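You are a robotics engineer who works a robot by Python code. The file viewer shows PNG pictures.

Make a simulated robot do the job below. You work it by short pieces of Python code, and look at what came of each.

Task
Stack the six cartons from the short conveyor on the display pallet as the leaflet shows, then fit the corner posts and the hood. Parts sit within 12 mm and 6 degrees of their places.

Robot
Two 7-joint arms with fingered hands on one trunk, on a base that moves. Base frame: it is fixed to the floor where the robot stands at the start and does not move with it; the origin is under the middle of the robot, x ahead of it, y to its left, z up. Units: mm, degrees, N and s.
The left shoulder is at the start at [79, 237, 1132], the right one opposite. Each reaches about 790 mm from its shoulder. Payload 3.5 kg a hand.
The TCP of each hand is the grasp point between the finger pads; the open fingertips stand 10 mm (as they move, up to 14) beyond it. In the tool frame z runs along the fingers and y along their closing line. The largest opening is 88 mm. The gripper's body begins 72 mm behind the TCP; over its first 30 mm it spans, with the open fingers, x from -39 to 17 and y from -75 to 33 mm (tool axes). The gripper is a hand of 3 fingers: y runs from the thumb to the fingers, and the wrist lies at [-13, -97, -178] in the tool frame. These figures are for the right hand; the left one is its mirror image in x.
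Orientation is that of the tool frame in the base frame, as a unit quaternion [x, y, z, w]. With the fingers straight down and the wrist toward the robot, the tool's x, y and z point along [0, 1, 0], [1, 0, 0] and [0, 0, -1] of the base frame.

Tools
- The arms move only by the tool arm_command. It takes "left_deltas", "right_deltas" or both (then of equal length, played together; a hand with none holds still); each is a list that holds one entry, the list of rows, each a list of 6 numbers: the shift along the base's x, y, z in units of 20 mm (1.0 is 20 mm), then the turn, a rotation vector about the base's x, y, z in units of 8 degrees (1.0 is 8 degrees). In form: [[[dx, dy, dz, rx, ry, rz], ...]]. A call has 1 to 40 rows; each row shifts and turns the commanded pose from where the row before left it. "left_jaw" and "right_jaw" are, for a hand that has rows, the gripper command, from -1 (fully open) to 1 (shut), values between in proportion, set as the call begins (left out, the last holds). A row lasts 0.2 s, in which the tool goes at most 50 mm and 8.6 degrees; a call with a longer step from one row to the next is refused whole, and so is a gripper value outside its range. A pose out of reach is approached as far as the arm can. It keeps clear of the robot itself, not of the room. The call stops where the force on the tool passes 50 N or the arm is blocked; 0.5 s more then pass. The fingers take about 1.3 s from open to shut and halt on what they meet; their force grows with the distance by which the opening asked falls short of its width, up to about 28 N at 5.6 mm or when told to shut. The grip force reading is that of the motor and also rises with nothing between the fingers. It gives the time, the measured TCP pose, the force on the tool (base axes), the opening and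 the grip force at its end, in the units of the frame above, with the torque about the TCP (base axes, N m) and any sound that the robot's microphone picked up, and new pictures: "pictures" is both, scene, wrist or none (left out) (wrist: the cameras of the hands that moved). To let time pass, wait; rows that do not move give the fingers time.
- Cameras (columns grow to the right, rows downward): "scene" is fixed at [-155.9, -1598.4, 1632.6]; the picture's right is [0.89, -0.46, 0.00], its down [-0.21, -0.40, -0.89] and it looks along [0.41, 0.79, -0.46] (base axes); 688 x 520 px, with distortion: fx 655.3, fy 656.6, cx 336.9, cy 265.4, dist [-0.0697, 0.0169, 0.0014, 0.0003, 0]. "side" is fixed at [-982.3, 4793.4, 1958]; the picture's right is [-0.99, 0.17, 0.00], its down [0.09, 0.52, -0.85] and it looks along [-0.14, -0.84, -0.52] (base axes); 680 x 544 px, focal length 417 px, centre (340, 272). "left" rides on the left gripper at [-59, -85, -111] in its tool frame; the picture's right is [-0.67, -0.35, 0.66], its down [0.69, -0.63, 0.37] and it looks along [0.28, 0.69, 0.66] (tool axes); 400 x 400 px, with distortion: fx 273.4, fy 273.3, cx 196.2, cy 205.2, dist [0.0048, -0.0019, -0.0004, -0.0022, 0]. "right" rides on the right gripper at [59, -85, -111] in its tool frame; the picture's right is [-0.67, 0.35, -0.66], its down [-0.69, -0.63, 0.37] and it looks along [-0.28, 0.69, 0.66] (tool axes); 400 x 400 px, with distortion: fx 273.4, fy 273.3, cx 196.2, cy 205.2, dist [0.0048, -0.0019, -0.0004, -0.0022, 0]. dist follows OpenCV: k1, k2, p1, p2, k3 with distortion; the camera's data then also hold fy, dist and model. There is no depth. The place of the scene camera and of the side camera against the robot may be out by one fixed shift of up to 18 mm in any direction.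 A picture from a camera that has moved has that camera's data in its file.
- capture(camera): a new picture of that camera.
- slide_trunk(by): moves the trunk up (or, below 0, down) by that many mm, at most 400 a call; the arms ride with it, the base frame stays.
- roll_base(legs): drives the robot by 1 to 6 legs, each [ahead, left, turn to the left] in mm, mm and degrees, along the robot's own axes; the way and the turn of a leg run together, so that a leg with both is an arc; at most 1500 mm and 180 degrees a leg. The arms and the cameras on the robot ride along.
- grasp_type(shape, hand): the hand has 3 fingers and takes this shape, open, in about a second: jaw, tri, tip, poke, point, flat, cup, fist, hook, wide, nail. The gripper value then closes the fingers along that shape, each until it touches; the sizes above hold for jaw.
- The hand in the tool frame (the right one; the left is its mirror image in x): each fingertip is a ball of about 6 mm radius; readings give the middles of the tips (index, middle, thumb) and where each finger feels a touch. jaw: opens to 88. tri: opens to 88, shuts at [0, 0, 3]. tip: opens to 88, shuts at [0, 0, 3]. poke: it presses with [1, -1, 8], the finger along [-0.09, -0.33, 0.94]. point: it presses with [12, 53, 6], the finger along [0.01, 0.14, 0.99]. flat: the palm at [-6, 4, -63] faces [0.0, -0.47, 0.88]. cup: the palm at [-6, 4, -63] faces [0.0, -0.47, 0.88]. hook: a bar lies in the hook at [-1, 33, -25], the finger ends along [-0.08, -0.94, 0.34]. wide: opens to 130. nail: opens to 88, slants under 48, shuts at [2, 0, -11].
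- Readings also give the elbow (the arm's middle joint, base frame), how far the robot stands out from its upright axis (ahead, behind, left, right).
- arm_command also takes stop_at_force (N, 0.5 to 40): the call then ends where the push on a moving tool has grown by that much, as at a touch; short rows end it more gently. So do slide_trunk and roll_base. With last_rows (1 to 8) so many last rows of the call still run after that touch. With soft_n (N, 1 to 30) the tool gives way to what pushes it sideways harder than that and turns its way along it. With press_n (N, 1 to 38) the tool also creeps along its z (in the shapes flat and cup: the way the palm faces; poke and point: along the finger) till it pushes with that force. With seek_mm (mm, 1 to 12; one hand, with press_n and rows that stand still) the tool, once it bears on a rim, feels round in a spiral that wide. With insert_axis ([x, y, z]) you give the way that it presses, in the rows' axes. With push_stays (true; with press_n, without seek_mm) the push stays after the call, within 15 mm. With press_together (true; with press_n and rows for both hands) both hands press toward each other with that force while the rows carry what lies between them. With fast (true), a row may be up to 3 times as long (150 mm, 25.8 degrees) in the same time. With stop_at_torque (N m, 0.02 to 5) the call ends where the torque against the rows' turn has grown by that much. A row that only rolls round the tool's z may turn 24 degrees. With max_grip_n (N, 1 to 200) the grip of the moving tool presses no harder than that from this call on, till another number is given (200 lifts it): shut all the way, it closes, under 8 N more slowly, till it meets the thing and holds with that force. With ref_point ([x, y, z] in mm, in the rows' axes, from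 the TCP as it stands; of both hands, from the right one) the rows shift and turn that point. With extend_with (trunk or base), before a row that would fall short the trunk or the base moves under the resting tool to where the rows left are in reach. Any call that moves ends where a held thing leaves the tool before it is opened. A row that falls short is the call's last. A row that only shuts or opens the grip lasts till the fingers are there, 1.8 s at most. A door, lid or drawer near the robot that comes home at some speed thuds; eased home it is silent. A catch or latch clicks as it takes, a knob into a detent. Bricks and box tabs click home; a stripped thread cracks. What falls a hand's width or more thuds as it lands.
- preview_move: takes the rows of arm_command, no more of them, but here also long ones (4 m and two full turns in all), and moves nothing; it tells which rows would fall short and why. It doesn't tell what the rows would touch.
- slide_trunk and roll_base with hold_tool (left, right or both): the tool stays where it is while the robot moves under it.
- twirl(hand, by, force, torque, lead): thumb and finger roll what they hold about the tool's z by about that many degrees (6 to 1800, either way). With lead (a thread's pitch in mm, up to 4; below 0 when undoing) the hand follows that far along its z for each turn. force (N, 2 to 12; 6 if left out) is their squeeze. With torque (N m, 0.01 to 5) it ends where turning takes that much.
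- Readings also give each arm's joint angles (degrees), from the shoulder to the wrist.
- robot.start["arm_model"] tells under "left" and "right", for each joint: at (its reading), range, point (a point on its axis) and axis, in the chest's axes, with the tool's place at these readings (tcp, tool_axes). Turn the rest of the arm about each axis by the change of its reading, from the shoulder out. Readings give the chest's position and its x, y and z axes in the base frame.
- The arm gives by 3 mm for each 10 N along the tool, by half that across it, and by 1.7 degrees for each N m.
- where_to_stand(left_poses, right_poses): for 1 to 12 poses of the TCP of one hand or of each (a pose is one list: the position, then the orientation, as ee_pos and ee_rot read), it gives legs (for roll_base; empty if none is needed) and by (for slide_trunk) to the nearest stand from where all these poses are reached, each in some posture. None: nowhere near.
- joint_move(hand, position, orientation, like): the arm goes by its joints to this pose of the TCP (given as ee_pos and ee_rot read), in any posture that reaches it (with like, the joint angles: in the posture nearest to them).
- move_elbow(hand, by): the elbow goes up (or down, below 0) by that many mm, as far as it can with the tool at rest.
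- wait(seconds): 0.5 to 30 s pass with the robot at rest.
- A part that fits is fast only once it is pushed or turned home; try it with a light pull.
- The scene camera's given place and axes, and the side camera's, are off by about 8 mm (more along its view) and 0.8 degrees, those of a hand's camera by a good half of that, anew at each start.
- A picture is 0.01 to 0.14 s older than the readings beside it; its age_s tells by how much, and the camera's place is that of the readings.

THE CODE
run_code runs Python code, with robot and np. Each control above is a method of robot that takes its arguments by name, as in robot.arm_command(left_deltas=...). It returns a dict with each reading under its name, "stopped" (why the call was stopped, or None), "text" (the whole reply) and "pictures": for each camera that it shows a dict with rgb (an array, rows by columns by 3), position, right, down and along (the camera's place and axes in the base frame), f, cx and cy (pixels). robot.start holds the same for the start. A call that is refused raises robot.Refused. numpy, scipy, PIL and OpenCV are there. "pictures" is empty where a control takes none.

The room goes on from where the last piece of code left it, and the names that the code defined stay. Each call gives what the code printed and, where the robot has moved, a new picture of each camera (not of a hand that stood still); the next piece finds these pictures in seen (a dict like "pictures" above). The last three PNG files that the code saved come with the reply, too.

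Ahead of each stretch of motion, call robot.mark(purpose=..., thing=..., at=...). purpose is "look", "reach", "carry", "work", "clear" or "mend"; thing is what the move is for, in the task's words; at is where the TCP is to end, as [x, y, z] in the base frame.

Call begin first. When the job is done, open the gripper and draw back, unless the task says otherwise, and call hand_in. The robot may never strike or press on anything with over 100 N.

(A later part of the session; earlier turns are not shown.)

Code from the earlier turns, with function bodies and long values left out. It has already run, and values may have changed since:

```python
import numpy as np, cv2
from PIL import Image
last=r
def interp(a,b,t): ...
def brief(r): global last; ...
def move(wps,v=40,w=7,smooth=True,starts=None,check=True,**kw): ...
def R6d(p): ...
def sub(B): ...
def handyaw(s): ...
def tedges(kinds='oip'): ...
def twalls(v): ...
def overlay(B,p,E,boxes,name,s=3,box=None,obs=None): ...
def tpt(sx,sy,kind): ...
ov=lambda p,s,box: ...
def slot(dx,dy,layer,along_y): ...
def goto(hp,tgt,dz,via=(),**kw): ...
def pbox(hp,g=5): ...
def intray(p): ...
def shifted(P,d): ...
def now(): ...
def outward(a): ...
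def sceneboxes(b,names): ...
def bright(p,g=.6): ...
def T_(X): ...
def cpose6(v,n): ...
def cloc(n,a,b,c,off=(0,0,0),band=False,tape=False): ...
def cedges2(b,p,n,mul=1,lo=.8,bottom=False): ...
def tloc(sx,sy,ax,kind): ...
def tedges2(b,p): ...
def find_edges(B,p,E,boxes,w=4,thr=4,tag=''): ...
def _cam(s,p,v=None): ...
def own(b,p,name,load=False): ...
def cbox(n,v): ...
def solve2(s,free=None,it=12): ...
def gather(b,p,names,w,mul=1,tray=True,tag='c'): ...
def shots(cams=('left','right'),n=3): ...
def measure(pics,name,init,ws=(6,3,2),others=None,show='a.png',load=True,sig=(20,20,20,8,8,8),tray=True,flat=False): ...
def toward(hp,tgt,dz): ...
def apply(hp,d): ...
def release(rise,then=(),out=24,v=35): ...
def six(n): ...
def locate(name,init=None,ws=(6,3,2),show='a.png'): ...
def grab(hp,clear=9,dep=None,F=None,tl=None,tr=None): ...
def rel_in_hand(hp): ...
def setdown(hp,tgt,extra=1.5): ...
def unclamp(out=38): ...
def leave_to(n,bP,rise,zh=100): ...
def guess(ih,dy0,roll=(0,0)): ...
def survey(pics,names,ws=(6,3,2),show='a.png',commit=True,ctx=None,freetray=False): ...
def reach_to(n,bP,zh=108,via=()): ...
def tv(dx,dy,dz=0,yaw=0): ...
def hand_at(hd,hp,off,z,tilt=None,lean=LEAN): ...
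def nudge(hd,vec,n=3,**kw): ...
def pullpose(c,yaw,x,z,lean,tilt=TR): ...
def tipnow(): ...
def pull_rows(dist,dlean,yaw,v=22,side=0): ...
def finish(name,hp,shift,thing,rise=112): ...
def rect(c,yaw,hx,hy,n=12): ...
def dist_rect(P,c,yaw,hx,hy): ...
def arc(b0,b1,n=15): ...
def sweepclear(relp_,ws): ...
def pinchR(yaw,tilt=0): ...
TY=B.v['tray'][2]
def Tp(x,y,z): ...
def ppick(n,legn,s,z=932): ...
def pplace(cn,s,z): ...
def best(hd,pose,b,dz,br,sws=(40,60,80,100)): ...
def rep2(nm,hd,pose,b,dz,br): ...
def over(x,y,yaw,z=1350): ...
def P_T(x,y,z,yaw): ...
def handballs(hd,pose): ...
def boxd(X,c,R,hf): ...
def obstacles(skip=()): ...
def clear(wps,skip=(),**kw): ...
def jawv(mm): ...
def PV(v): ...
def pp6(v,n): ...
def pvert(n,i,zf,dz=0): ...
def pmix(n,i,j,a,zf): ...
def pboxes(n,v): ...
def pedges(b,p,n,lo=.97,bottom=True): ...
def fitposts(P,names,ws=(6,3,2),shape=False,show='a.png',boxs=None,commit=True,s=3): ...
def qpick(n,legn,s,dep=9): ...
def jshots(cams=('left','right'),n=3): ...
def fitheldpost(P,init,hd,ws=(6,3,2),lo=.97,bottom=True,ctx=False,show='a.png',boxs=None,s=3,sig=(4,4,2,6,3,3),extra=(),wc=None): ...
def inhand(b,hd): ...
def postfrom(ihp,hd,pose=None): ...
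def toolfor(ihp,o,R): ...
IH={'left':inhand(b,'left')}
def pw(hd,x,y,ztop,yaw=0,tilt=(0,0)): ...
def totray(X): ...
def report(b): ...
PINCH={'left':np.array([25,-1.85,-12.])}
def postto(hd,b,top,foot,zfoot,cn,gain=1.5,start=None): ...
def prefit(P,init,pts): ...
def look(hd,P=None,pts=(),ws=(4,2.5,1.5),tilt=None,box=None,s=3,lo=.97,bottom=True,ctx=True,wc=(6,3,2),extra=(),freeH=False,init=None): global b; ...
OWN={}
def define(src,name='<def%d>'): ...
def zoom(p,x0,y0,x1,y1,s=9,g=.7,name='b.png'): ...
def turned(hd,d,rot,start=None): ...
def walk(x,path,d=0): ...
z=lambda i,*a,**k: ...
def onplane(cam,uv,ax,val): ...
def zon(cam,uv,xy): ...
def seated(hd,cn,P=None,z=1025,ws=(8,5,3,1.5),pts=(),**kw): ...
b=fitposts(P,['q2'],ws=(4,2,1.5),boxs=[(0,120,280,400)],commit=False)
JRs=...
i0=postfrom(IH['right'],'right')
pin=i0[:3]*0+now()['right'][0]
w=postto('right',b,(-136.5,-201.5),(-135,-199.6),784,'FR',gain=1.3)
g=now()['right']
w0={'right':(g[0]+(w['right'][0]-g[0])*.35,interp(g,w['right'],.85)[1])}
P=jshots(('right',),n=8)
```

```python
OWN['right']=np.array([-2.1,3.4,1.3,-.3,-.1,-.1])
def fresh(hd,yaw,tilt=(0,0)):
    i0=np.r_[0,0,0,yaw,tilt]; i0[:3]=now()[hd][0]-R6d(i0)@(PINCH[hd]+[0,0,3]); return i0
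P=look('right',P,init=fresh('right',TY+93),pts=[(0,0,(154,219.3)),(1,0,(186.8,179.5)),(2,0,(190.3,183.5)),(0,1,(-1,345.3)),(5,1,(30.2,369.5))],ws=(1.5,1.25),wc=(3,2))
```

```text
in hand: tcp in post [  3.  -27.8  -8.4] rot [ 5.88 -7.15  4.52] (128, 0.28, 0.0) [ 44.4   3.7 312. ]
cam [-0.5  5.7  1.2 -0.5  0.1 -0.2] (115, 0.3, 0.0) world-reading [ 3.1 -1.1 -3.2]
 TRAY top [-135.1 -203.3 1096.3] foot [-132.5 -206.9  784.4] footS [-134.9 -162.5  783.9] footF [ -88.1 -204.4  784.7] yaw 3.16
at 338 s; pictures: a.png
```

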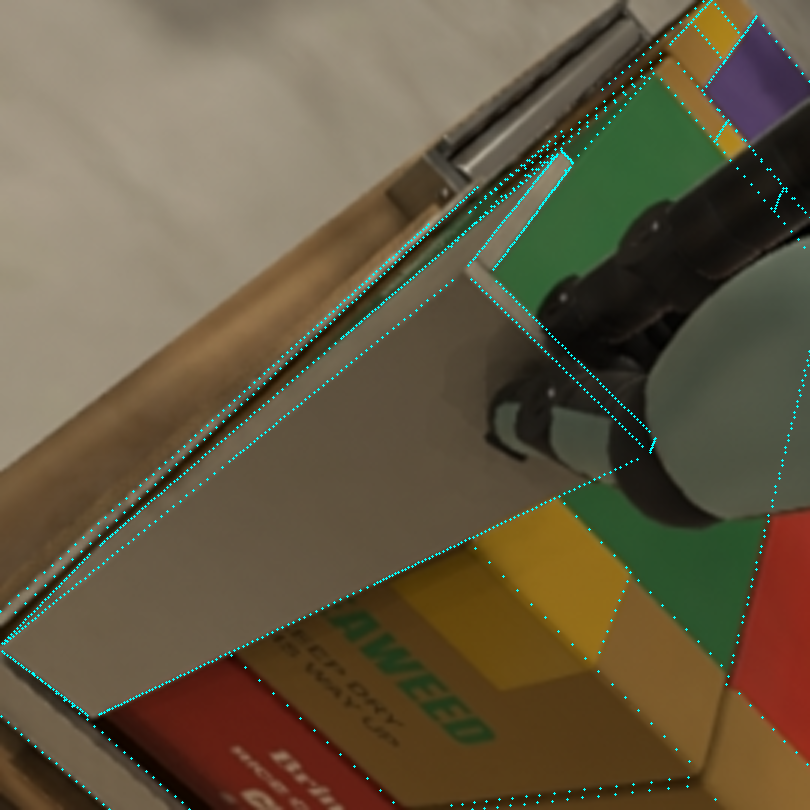

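```python
w=postto('right',b,(-137,-202.5),(-135.5,-194),783,'FR',gain=1.55)
move([w],v=5,w=1.3)
print(last['right_fingertips'])
P=jshots(('right',),n=8)
Image.fromarray(np.hstack([zoom(P[0],0,300,80,400,s=9,g=.6,name=None),zoom(P[0],130,160,210,260,s=9,g=.6,name=None)])).save('b.png')
```

```text
shift [-1.7 -0.3 -1.3] turn [ 3.4  0.6 -3.1]
t 339.7 stopped: None base [-33.6, -319.9, -11.1] chest [-55.9, -309.2, 1331.6]
  l [367.4, 87.7, 1117.9] F [-0.8, 0.5, -0.1] T [-0.03, -0.04, -0.02] q [-4, 84, 3, 89, -89, 105, 64] elb [105, 208, 1304]
  r [400.7, -309.3, 1089.4] F [0.1, -0.1, -0.4] T [0.01, -0.03, 0.01] q [64, 15, -50, 69, 124, -89, -32] elb [220, -612, 1221]
  | right_touch: [[4.9, 1.6, 4.2], [-8.9, 2.6, 1.7], [-0.3, -2.0, 3.1]]
  | right joints allow a turn about the tool's z of: [150.0, -50.0]
   err r [-0.8  0.3 -0.8] [0.1 0.1 0.5]
[[4.5, 5.7, 4.0], [-9.3, 6.3, 2.7], [-0.1, -4.9, 2.3]]
at 340 s; pictures: scene, right, side, b.png
```

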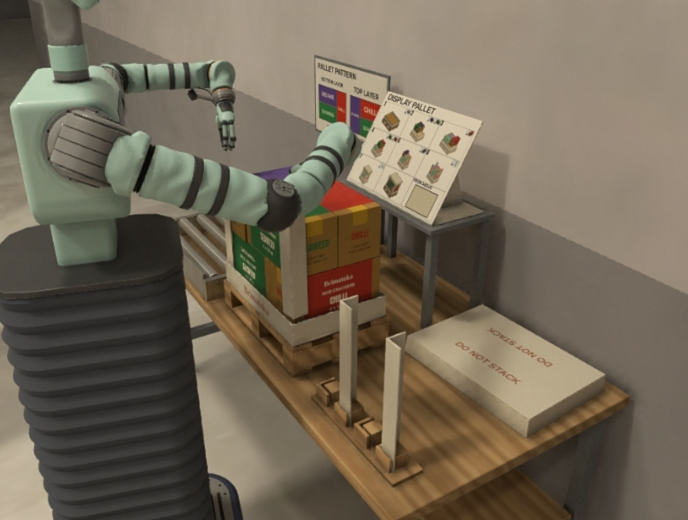

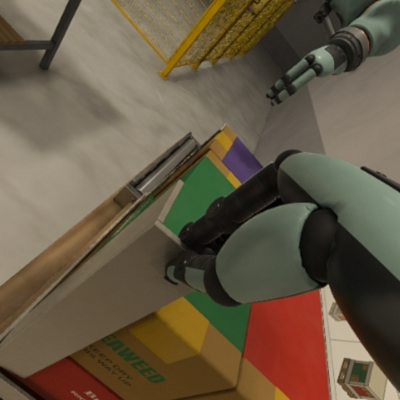

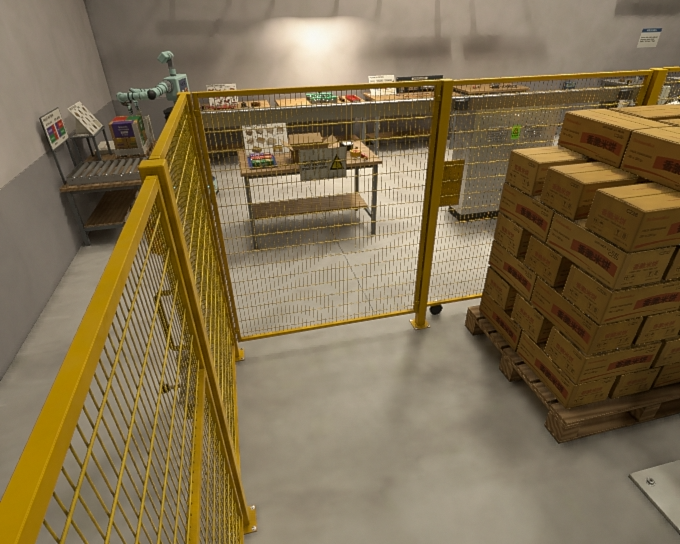

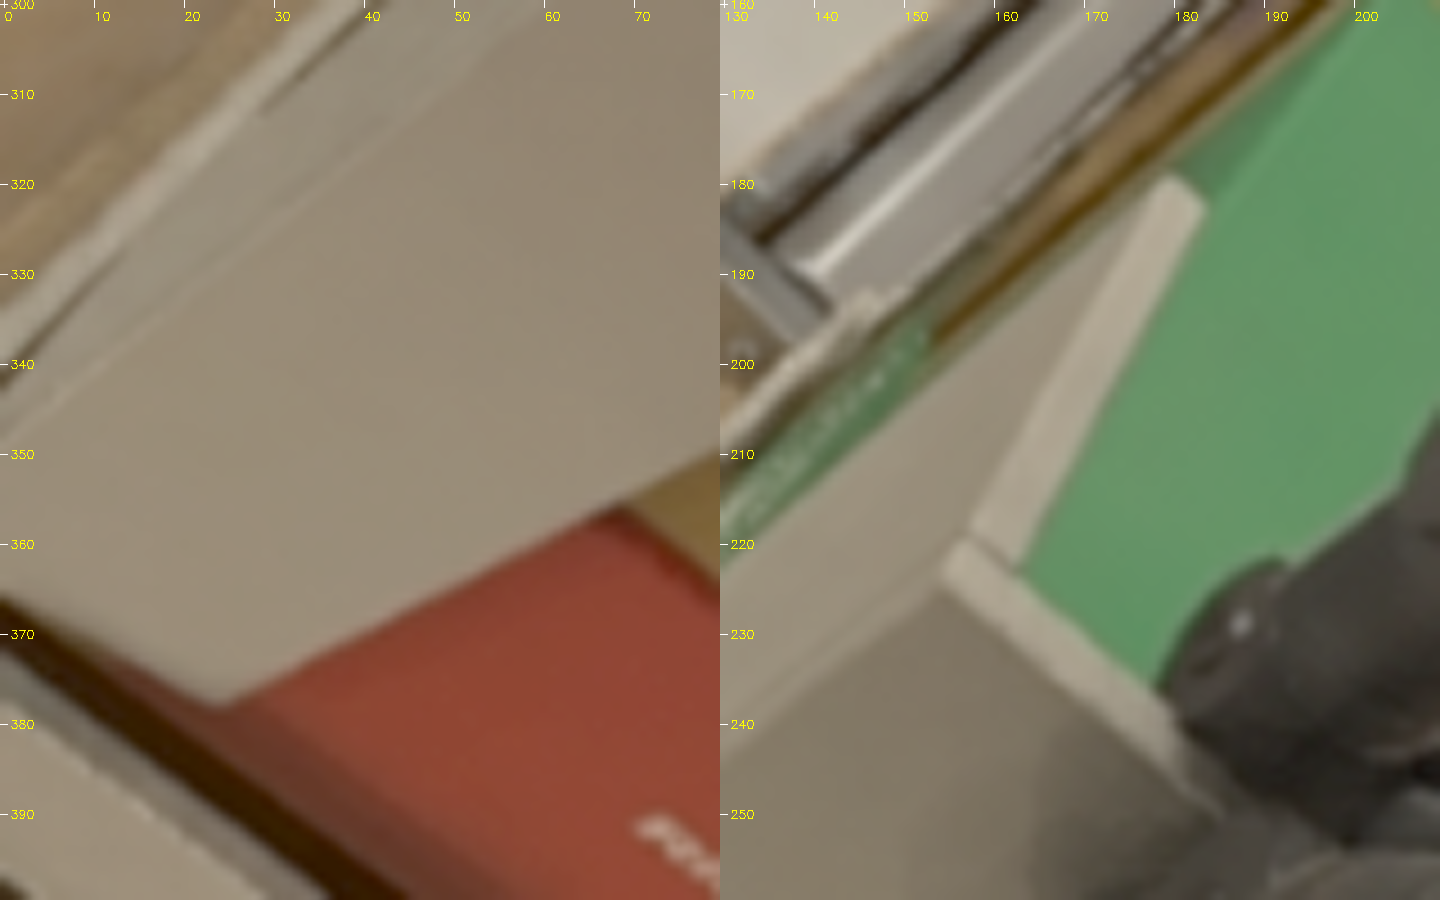

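```python
P=look('right',P,init=fresh('right',TY+97),pts=[(0,0,(153.8,223.5)),(1,0,(179.3,178.5)),(2,0,(183.5,182.5)),(5,1,(23.3,378))],ws=(2,1.5,1.25),wc=(3,2))
```

```text
in hand: tcp in post [  2.4 -24.9  -8.7] rot [ 0.03 -9.73  3.53] (117, 0.27, 0.0) [ 44.4   3.7 312. ]
cam [-0.9  6.   3.6 -0.4  0.2 -0.1] (107, 0.48, 0.0) world-reading [ 3.3  0.4 -5.4]
 TRAY top [-134.1 -202.4 1092.4] foot [-133.2 -199.3  780.5] footS [-138.2 -155.2  780.9] footF [ -89.1 -194.3  780.6] yaw 6.52
at 340 s; pictures: a.png
```

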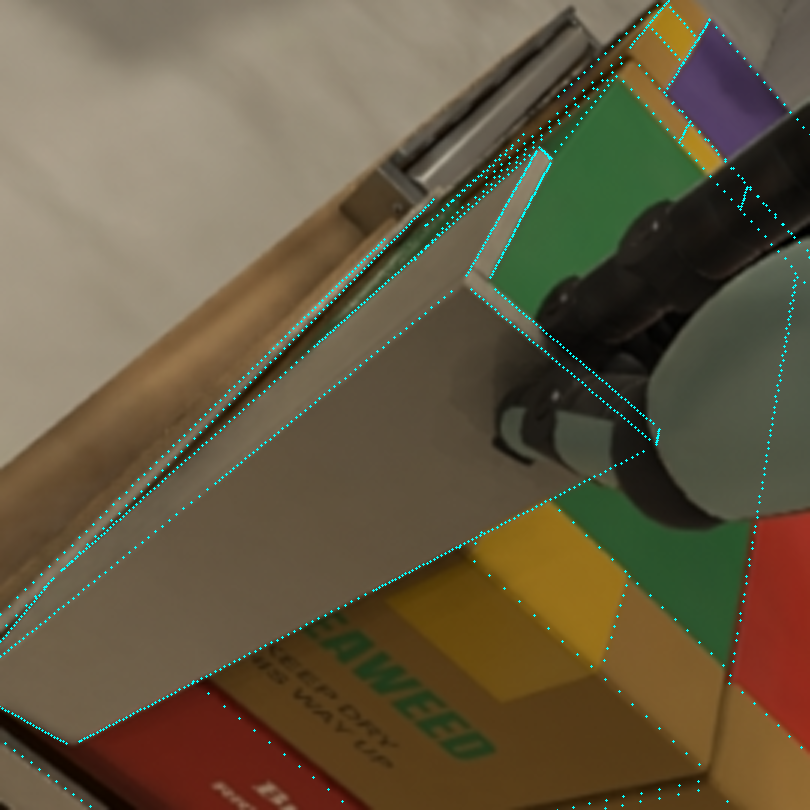

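```python
for i in range(3):
    r=robot.wait(seconds=.7); last=r; print(r['time_s'],r['right_fingertips'],r['right_opening'],r['right_grip_force'],r['right_ft_force'],r['right_ft_torque'])
P=jshots(('right',),n=8)
Image.fromarray(np.hstack([zoom(P[0],0,300,80,400,s=9,g=.6,name=None),zoom(P[0],130,160,210,260,s=9,g=.6,name=None)])).save('b.png')
```

```text
340.4 [[4.5, 5.7, 4.0], [-9.3, 6.3, 2.7], [-0.1, -4.9, 2.3]] 0.1 28.0 [-0.3, -0.3, -1.3] [-0.02, -0.04, 0.01]
341.1 [[4.5, 5.7, 4.0], [-9.3, 6.3, 2.7], [-0.1, -4.9, 2.3]] 0.1 27.6 [0.2, -0.8, -0.4] [-0.03, -0.05, 0.01]
341.8 [[5.0, 3.8, 3.1], [-6.9, 5.5, 2.7], [-0.1, -4.9, 2.3]] 0.1 27.8 [0.2, 0.1, -0.9] [-0.02, -0.01, -0.02]
at 342 s; pictures: scene, side, b.png
```

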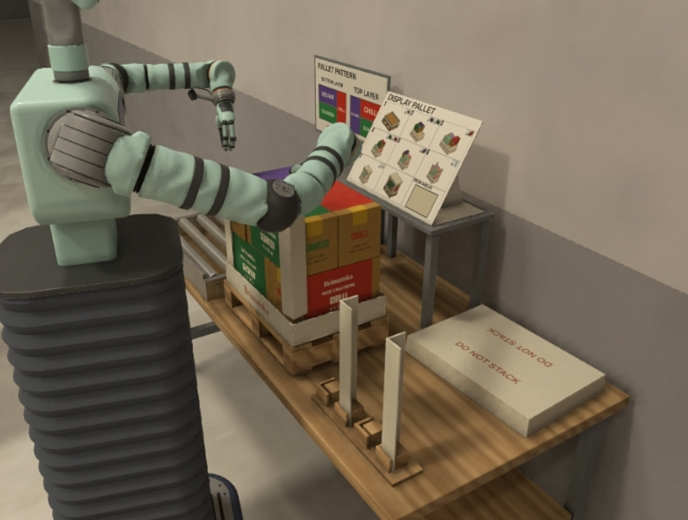

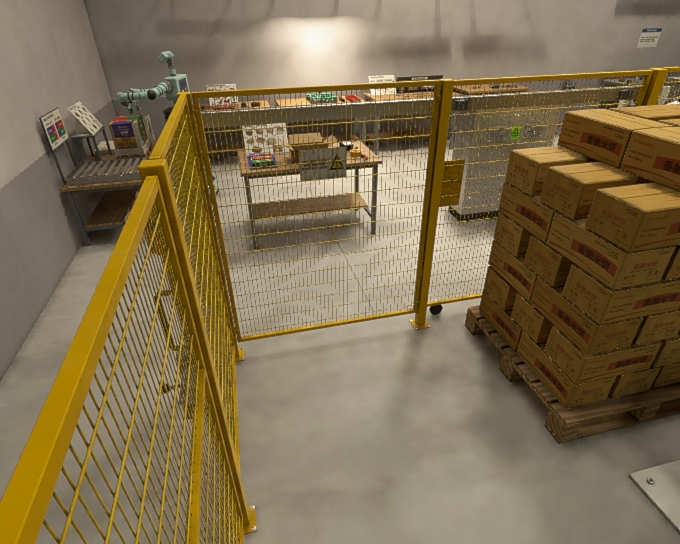

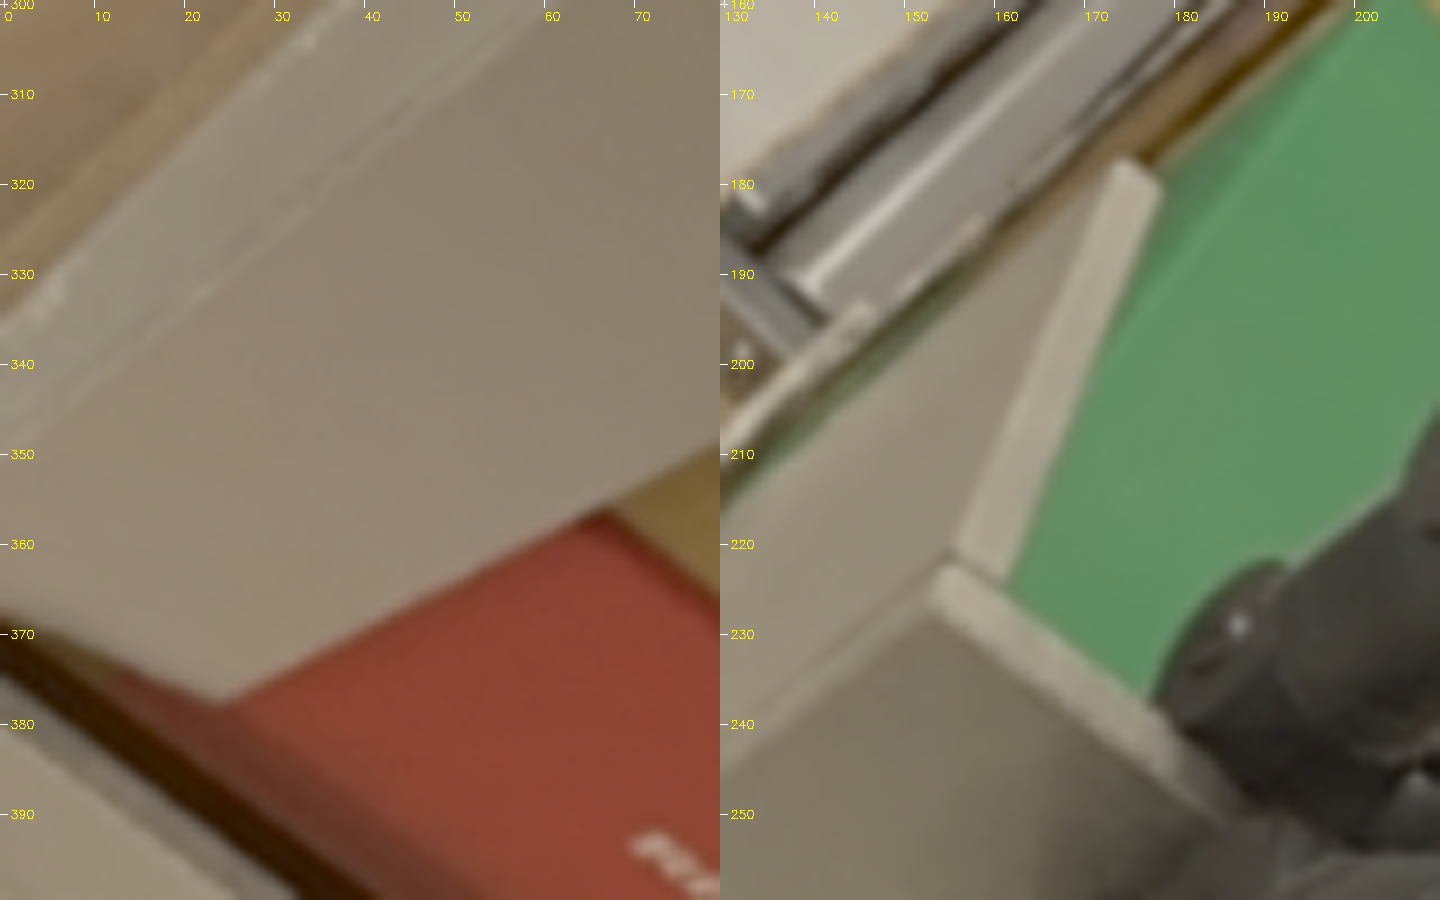

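```python
tiles=[zoom(P[0],140,165,200,245,s=5,g=.6,name=None)]
r=robot.arm_command(right_deltas=[[[0]*6]*3],max_grip_n=14); brief(r)
for i in range(4):
    print(r['time_s'],r['right_fingertips'],r['right_opening'],r['right_grip_force'],r.get('right_touch'))
    P=jshots(('right',),n=3); tiles.append(zoom(P[0],140,165,200,245,s=5,g=.6,name=None))
    if i<3: r=robot.wait(seconds=.8); last=r
Image.fromarray(np.hstack(tiles)).save('b.png')
```

```text
t 342.8 stopped: None base [-33.6, -319.9, -11.1] chest [-55.8, -309.2, 1331.6]
  l [367.4, 87.7, 1117.9] F [-0.2, -0.3, -0.4] T [-0.02, -0.01, 0.01] q [-4, 84, 3, 89, -89, 105, 64] elb [105, 208, 1304]
  r [400.8, -309.4, 1089.4] F [0.2, 0.3, -0.4] T [-0.03, -0.02, -0.04] q [64, 15, -50, 69, 124, -89, -32] elb [220, -612, 1221]
  | right_touch: [[6.2, 0.5, 2.9], [-10.6, 3.2, 3.0], [-0.4, -2.7, 3.7]]
  | right joints allow a turn about the tool's z of: [150.0, -50.0]
342.8 [[5.1, 2.6, 4.2], [-9.6, 7.7, 2.8], [-1.5, -6.3, 3.5]] 0.1 14.4 [[6.2, 0.5, 2.9], [-10.6, 3.2, 3.0], [-0.4, -2.7, 3.7]]
343.6 [[6.0, 4.0, 3.3], [-9.6, 7.7, 2.8], [-1.5, -6.3, 3.5]] 0.1 14.2 [[5.0, 1.3, 3.0], [-10.1, 3.2, 3.1], [-0.3, -3.3, 4.0]]
344.4 [[6.0, 4.0, 3.3], [-9.6, 7.7, 2.8], [-1.5, -6.3, 3.5]] 0.1 14.3 [[5.6, 1.8, 2.8], [-9.3, 3.7, 3.3], [0.7, -2.7, 3.9]]
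345.2 [[5.2, 2.9, 4.5], [-9.6, 7.7, 2.8], [-1.5, -6.3, 3.5]] 0.1 13.8 [[5.1, 0.9, 2.5], [-10.3, 2.8, 3.5], [-0.6, -3.3, 4.1]]
at 345 s; pictures: scene, side, b.png
```

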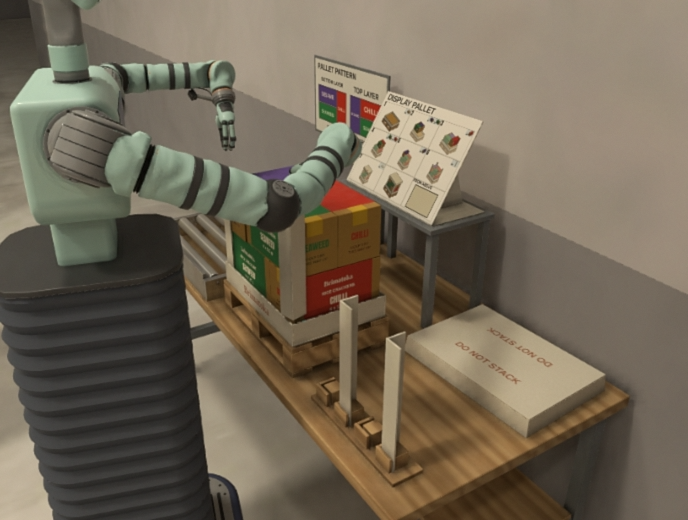

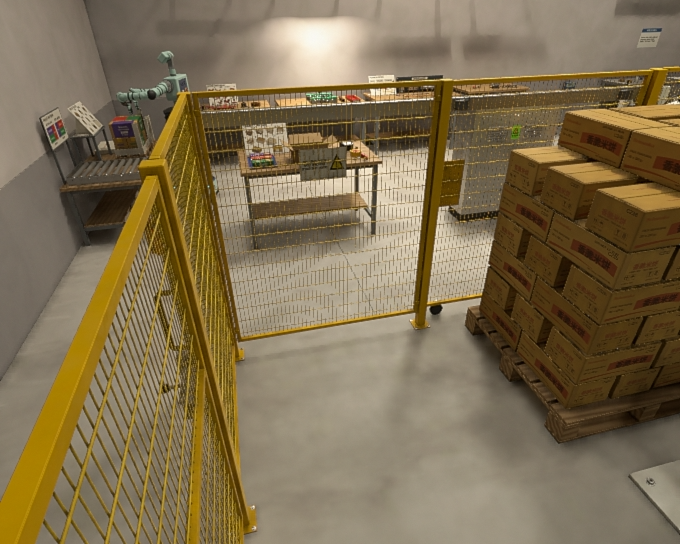

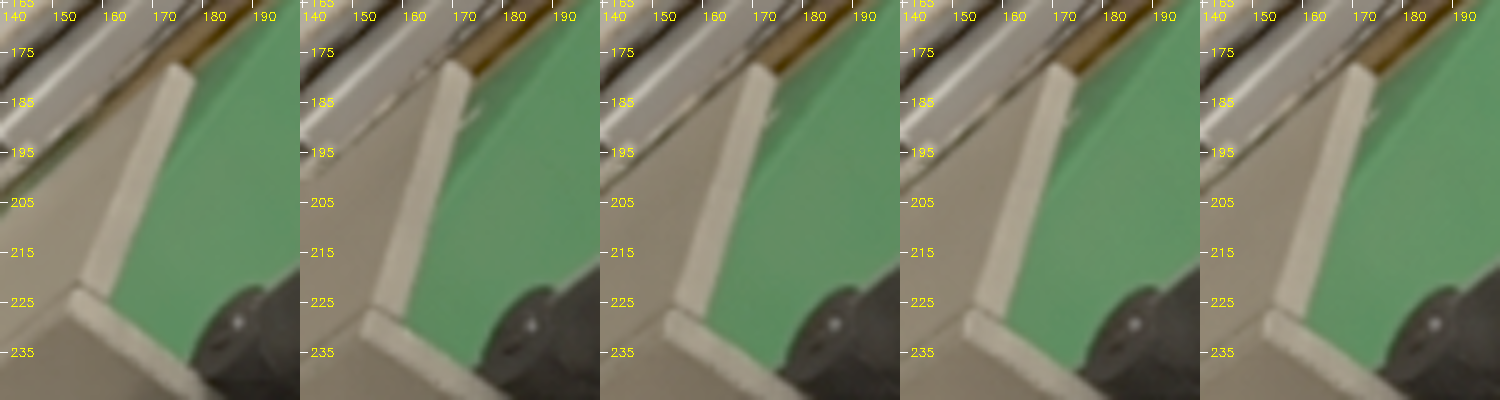

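```python
P=jshots(('right',),n=8)
Image.fromarray(np.hstack([zoom(P[0],0,300,80,400,s=9,g=.6,name=None),zoom(P[0],130,160,210,260,s=9,g=.6,name=None)])).save('b.png')
P=look('right',P,init=fresh('right',TY+105),pts=[(0,0,(151.8,231)),(1,0,(170,176.3)),(2,0,(175,179.5))],ws=(6,3,1.5,1.25),wc=(3,2))
```

```text
in hand: tcp in post [  3.7 -25.   -9. ] rot [ -8.69 -10.07   1.38] (109, 0.26, 0.0) [ 44.4   3.7 312. ]
cam [-0.1  4.5  0.9 -0.3  0.3 -0.6] (65, 0.57, 0.0) world-reading [ 2.3 -1.  -2.8]
 TRAY top [-133.8 -208.8 1095.6] foot [-138.5 -206.4  783.6] footS [-149.9 -163.5  784.1] footF [ -95.6 -195.   783. ] yaw 14.83
at 345 s; pictures: b.png, a.png
```

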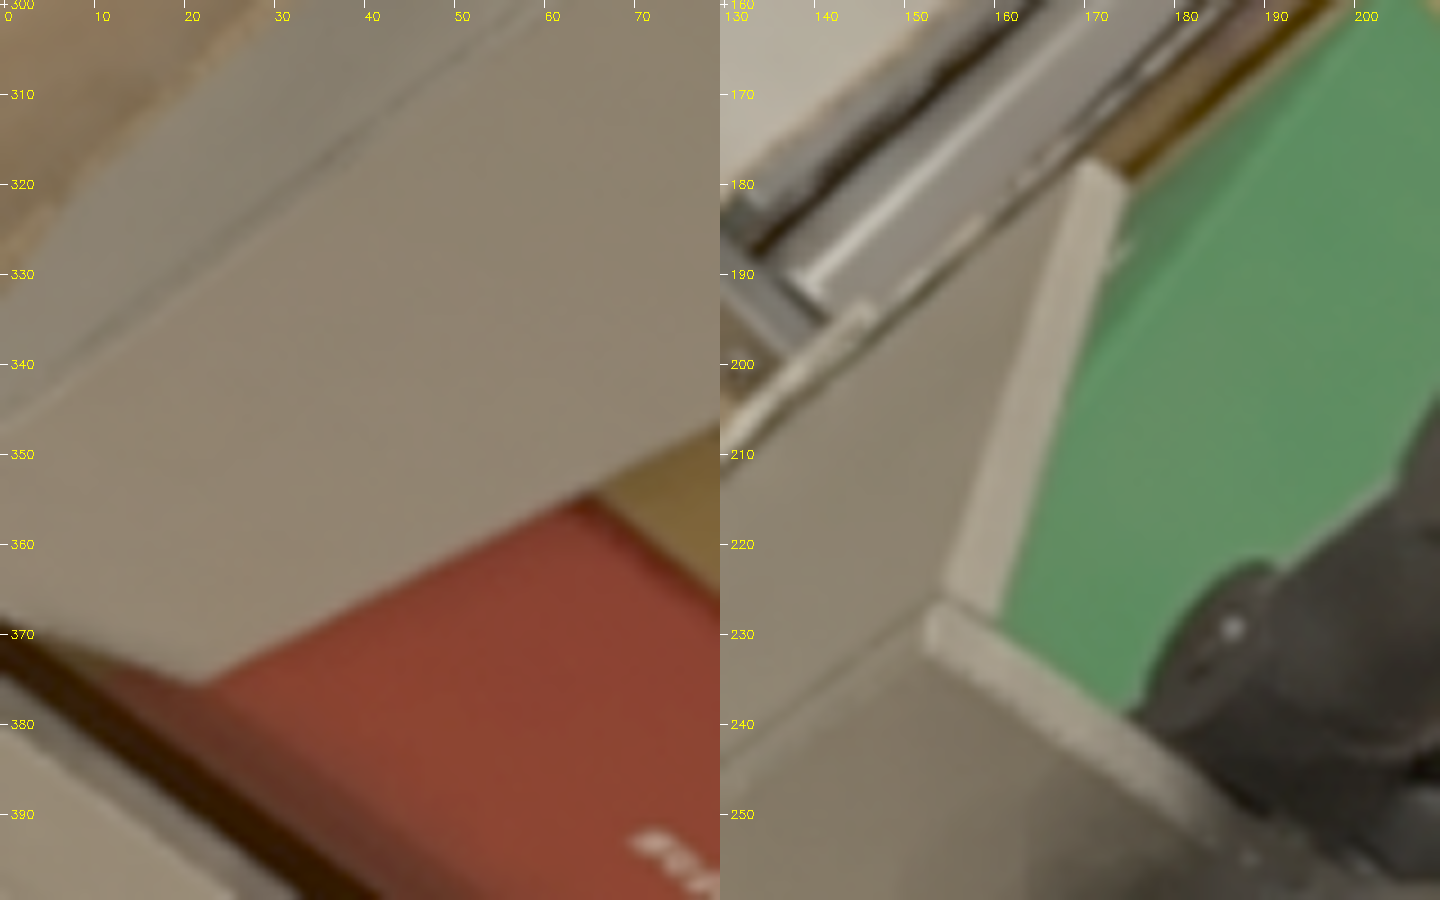

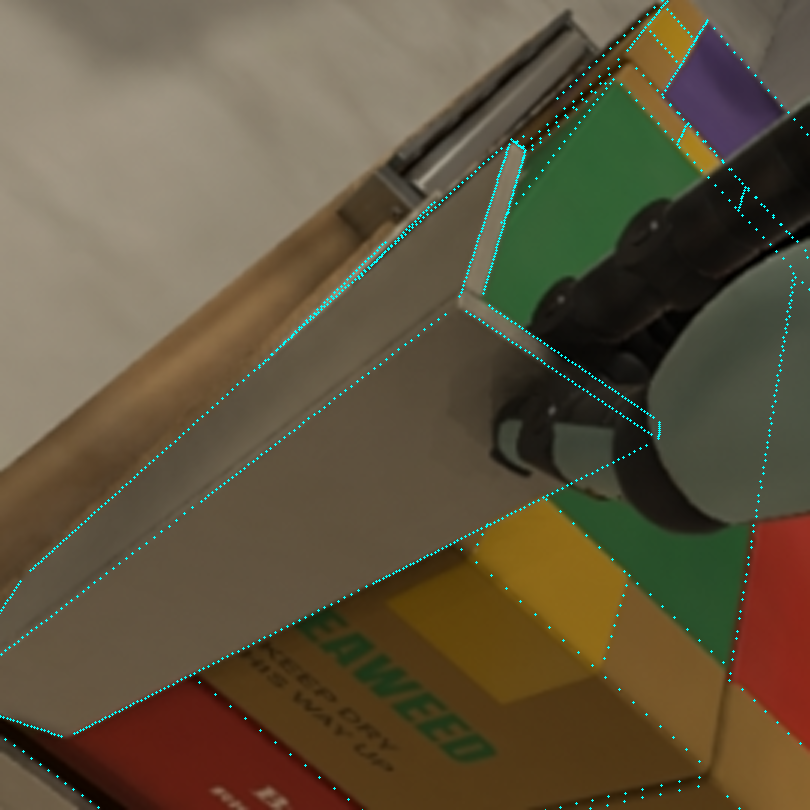

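```python
PINCH['right']=np.array([1.85,-25,-12.])
w=postto('right',b,(-136,-201.5),(-134.8,-198),783,'FR',gain=1.)
move([w],v=5,w=3)
P=jshots(('right',),n=8)
Image.fromarray(np.hstack([zoom(P[0],0,300,80,400,s=9,g=.6,name=None),zoom(P[0],130,160,210,260,s=9,g=.6,name=None)])).save('b.png')
P=look('right',P,ws=(4,2,1.25),wc=(4,3,2))
```

```text
shift [-0.7  0.9 -0.1] turn [  0.2  -0.9 -14.8]
t 347.1 stopped: None base [-33.6, -319.9, -11.1] chest [-56.0, -309.3, 1331.6]
  l [367.4, 87.6, 1117.9] F [0.5, 0.1, -0.2] T [0.03, 0.0, -0.01] q [-4, 84, 3, 89, -89, 105, 64] elb [104, 207, 1303]
  r [400.2, -306.6, 1088.7] F [0.1, -0.1, -1.0] T [0.02, 0.01, 0.01] q [60, 20, -51, 82, 109, -75, -17] elb [208, -640, 1203]
  | right_touch: [[4.9, 0.4, 3.1], [-8.5, 2.0, 3.3], [0.3, -2.8, 4.3]]
  | right joints allow a turn about the tool's z of: [130.0, -80.0]
   err r [ 0.1  1.9 -0.6] [ 0.  -0.1 -0.5]
in hand: tcp in post [  4.5 -25.   -7.5] rot [-7.34 -9.94  0.94] (112, 0.17, 0.0) [ 44.4   3.7 312. ]
cam [-2.   3.3 -0.7 -0.4 -0.2 -0.2] (159, 0.3, 0.0) world-reading [ 0.2 -2.2 -2. ]
 TRAY top [-138.3 -200.8 1094. ] foot [-136.6 -196.   782.1] footS [-135.2 -151.6  782.7] footF [ -92.2 -197.3  782.3] yaw -1.75
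at 347 s; pictures: scene, right, side, b.png, a.png
```

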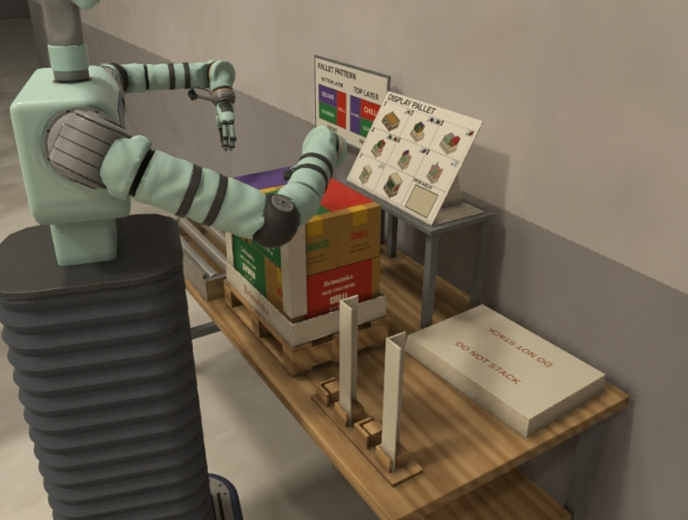

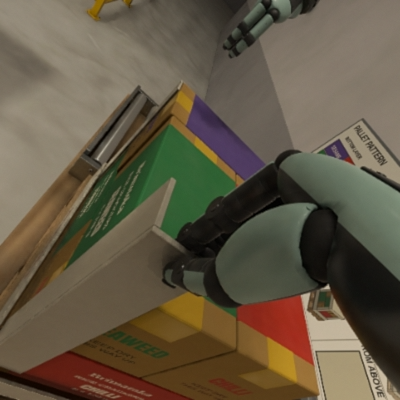

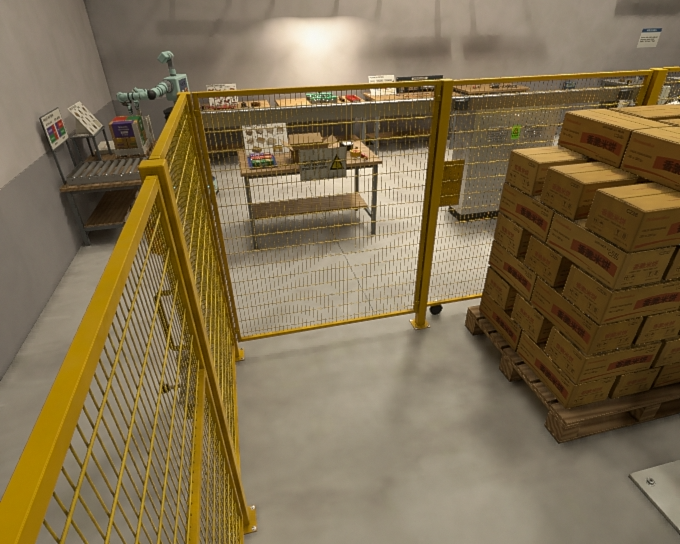

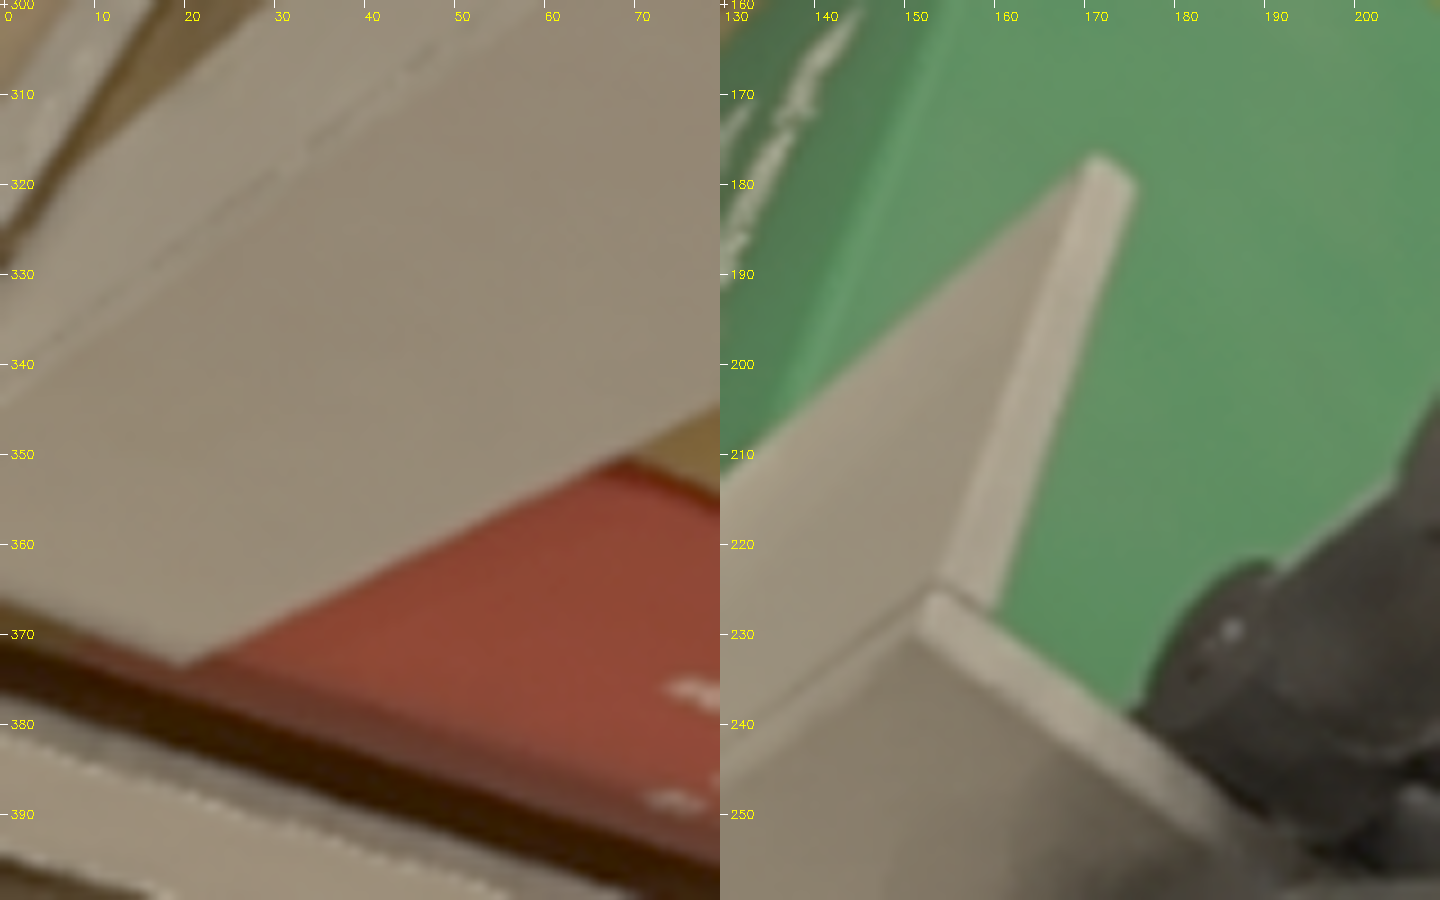

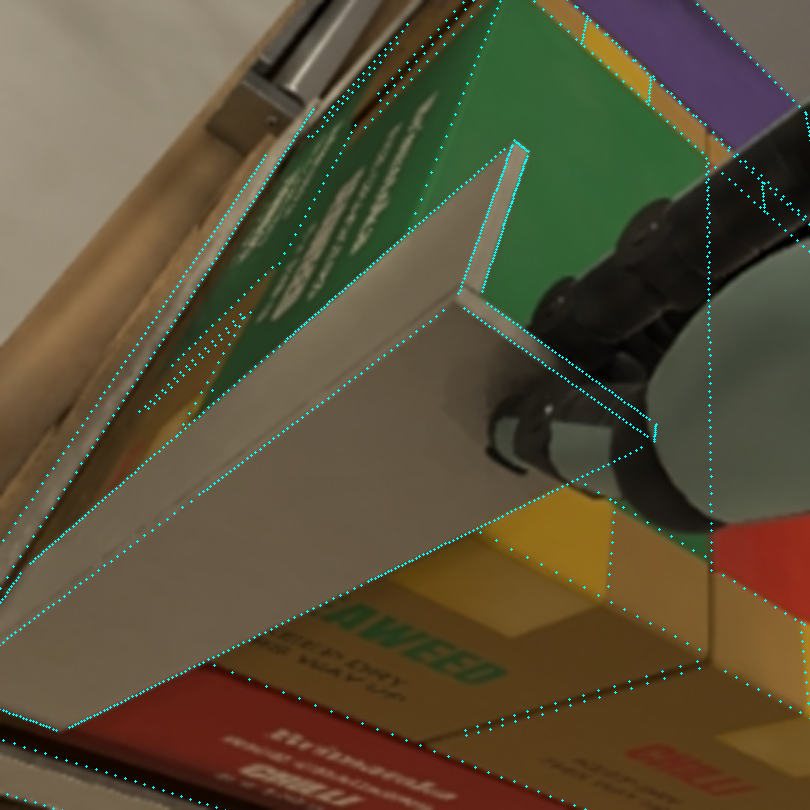

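```python
w0=turned('right',[1.2,-.3,-4],[0,0,1.2]); w1=turned('right',[1.2,-.5,-16],[0,0,1.3])
w2=turned('right',[1.2,-1.2,-21],[-5.5,0,1.6]); w3=turned('right',[.8,-1.5,-27],[-6.5,1.6,1.7])
move([w0,w1,w2,w3],v=5,w=1.6,stop_at_force=3)
P=jshots(('right',),n=8)
_=zoom(P[0],0,280,100,400,s=8,g=.6)
P=look('right',P,tilt=(0,0),ws=(6,4,2,1.25),wc=(4,3,2),bottom=False,lo=.88)
```

```text
t 349.7 stopped: None base [-33.6, -319.9, -11.1] chest [-55.9, -309.2, 1331.6]
  l [367.3, 87.7, 1117.9] F [0.0, -0.5, -0.5] T [-0.01, 0.01, -0.01] q [-4, 84, 3, 89, -89, 105, 64] elb [102, 209, 1304]
  r [401.3, -309.7, 1060.8] F [0.1, 0.0, -1.7] T [-0.01, 0.02, 0.01] q [62, 18, -55, 77, 109, -78, -17] elb [215, -625, 1209]
  | right_touch: [[6.2, -0.3, 3.4], [-10.1, 2.7, 2.8], [1.3, -3.3, 2.8]]
  | right joints allow a turn about the tool's z of: [130.0, -60.0]
   err r [ 0.2 -1.7 -0.9] [-0.1  0.2 -0. ]
in hand: tcp in post [  3.9 -27.2  -9.4] rot [-4.69 -3.67  3.49] (111, 0.2, 0.0) [ 44.4   3.7 312. ]
cam [-1.2  4.9  0.8 -0.3 -0.1 -0.2] (183, 0.34, 0.0) world-reading [ 2.1 -2.3 -3. ]
 TRAY top [-137.9 -202.9 1066.7] foot [-133.1 -200.9  754.7] footS [-130.9 -156.6  755. ] footF [ -88.8 -203.2  755.4] yaw -2.88
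at 350 s; pictures: scene, right, side, b.png, a.png
```

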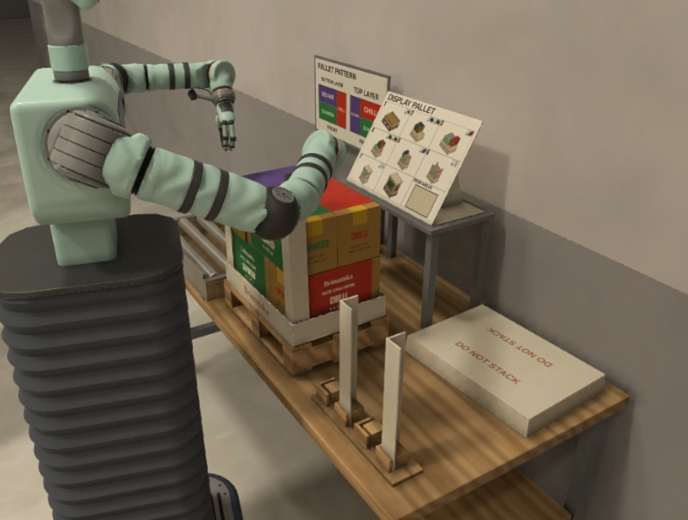

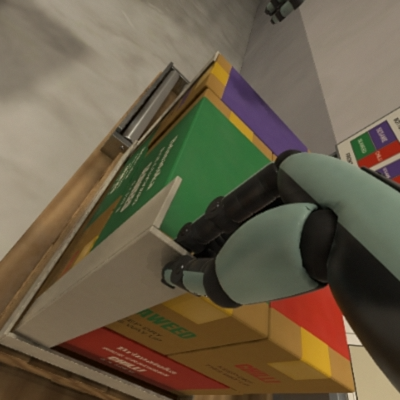

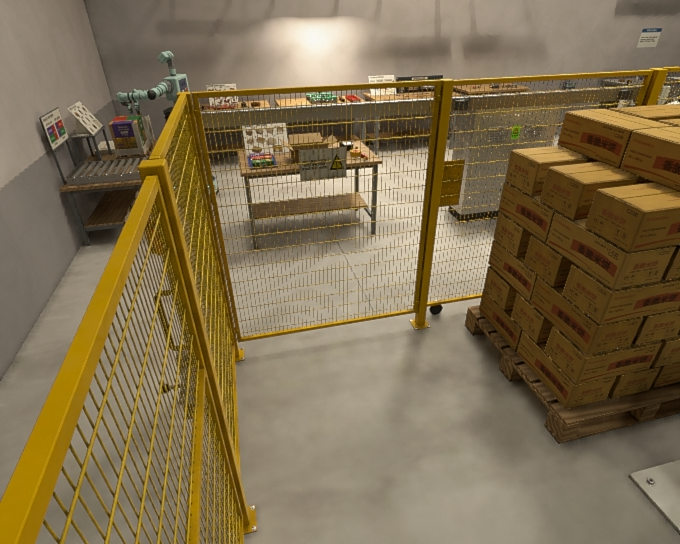

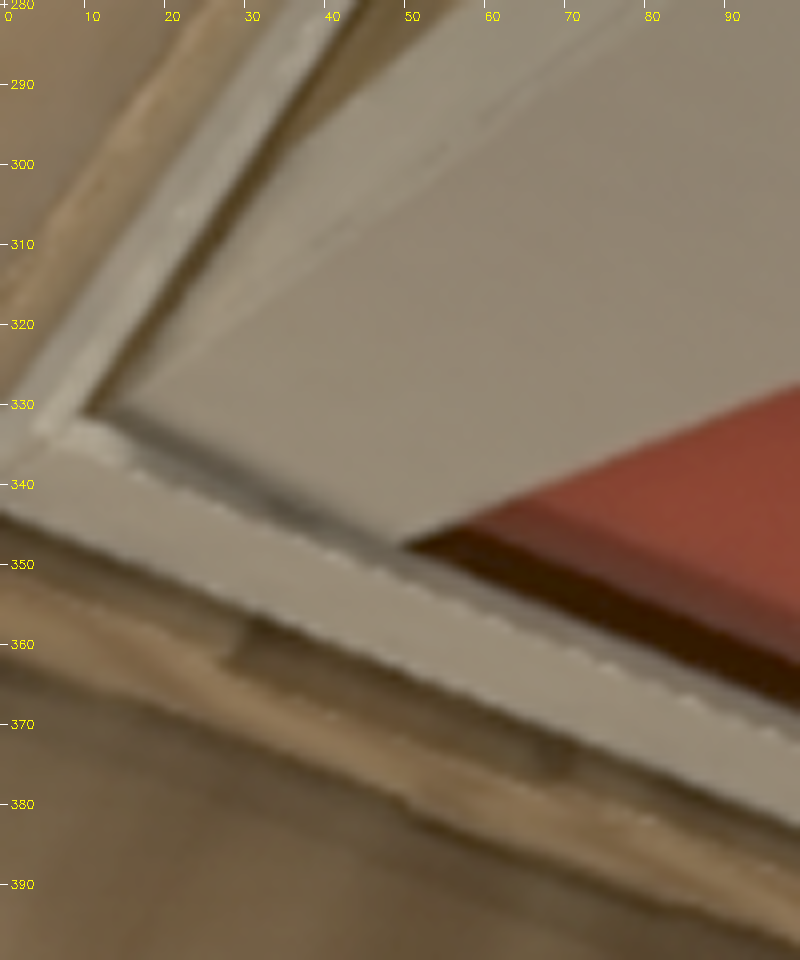

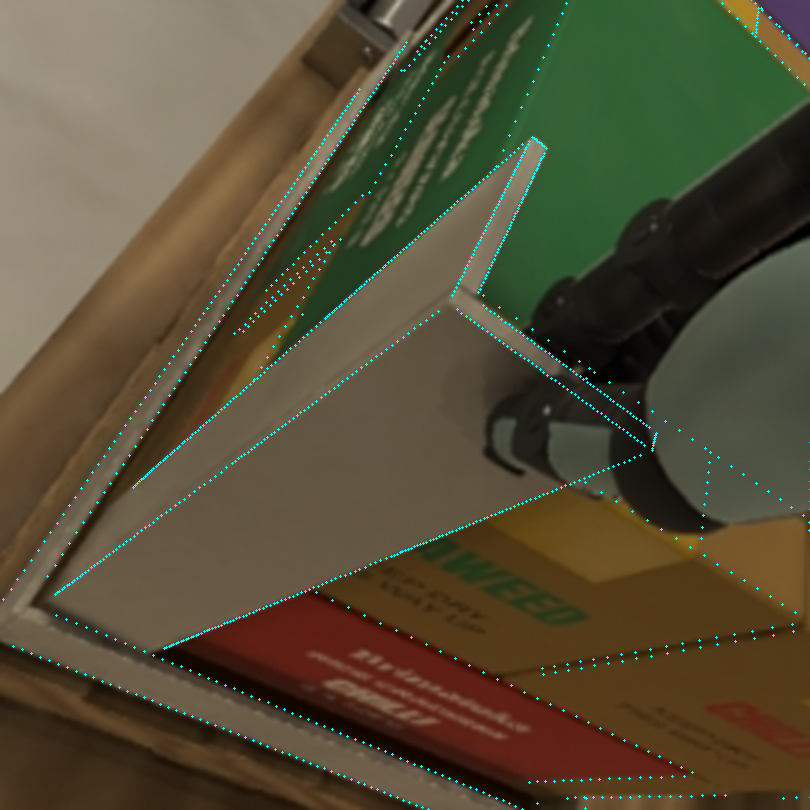

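```python
move([turned('right',[.6,-.3,-3],[-.5,3,3])],v=3,w=1.2)
P=jshots(('right',),n=8)
_=zoom(P[0],0,280,100,400,s=8,g=.6)
P=look('right',P,tilt=(0,0),ws=(6,4,2,1.25),wc=(4,3,2),bottom=False,lo=.85)
```

```text
t 351.2 stopped: None base [-33.6, -319.9, -11.1] chest [-55.8, -309.2, 1331.6]
  l [367.4, 87.6, 1117.9] F [0.4, 0.1, -0.3] T [-0.01, 0.01, 0.01] q [-4, 84, 3, 89, -89, 105, 64] elb [102, 209, 1304]
  r [402.5, -309.1, 1058.6] F [1.0, 0.7, 0.1] T [-0.03, -0.03, 0.03] q [63, 15, -55, 72, 114, -82, -20] elb [222, -611, 1218]
  | right_touch: [[6.2, -0.3, 3.9], [-9.5, 1.5, 2.3], [0.4, -3.0, 2.9]]
  | right joints allow a turn about the tool's z of: [140.0, -50.0]
   err r [0.6 0.9 0.8] [ 0.1 -0.   0.1]
in hand: tcp in post [  3.9 -26.8  -9.4] rot [-4.03 -3.57  5.43] (112, 0.13, 0.0) [ 44.4   3.7 312. ]
cam [-1.5  6.3  0.9 -0.6 -0.1 -0.3] (171, 0.38, 0.0) world-reading [ 2.3 -2.7 -3.9]
 TRAY top [-135.8 -203.9 1064.2] foot [-137.5 -203.3  752.2] footS [-137.3 -158.9  752.3] footF [ -93.1 -203.6  752. ] yaw -0.38
at 351 s; pictures: scene, right, side, b.png, a.png
```

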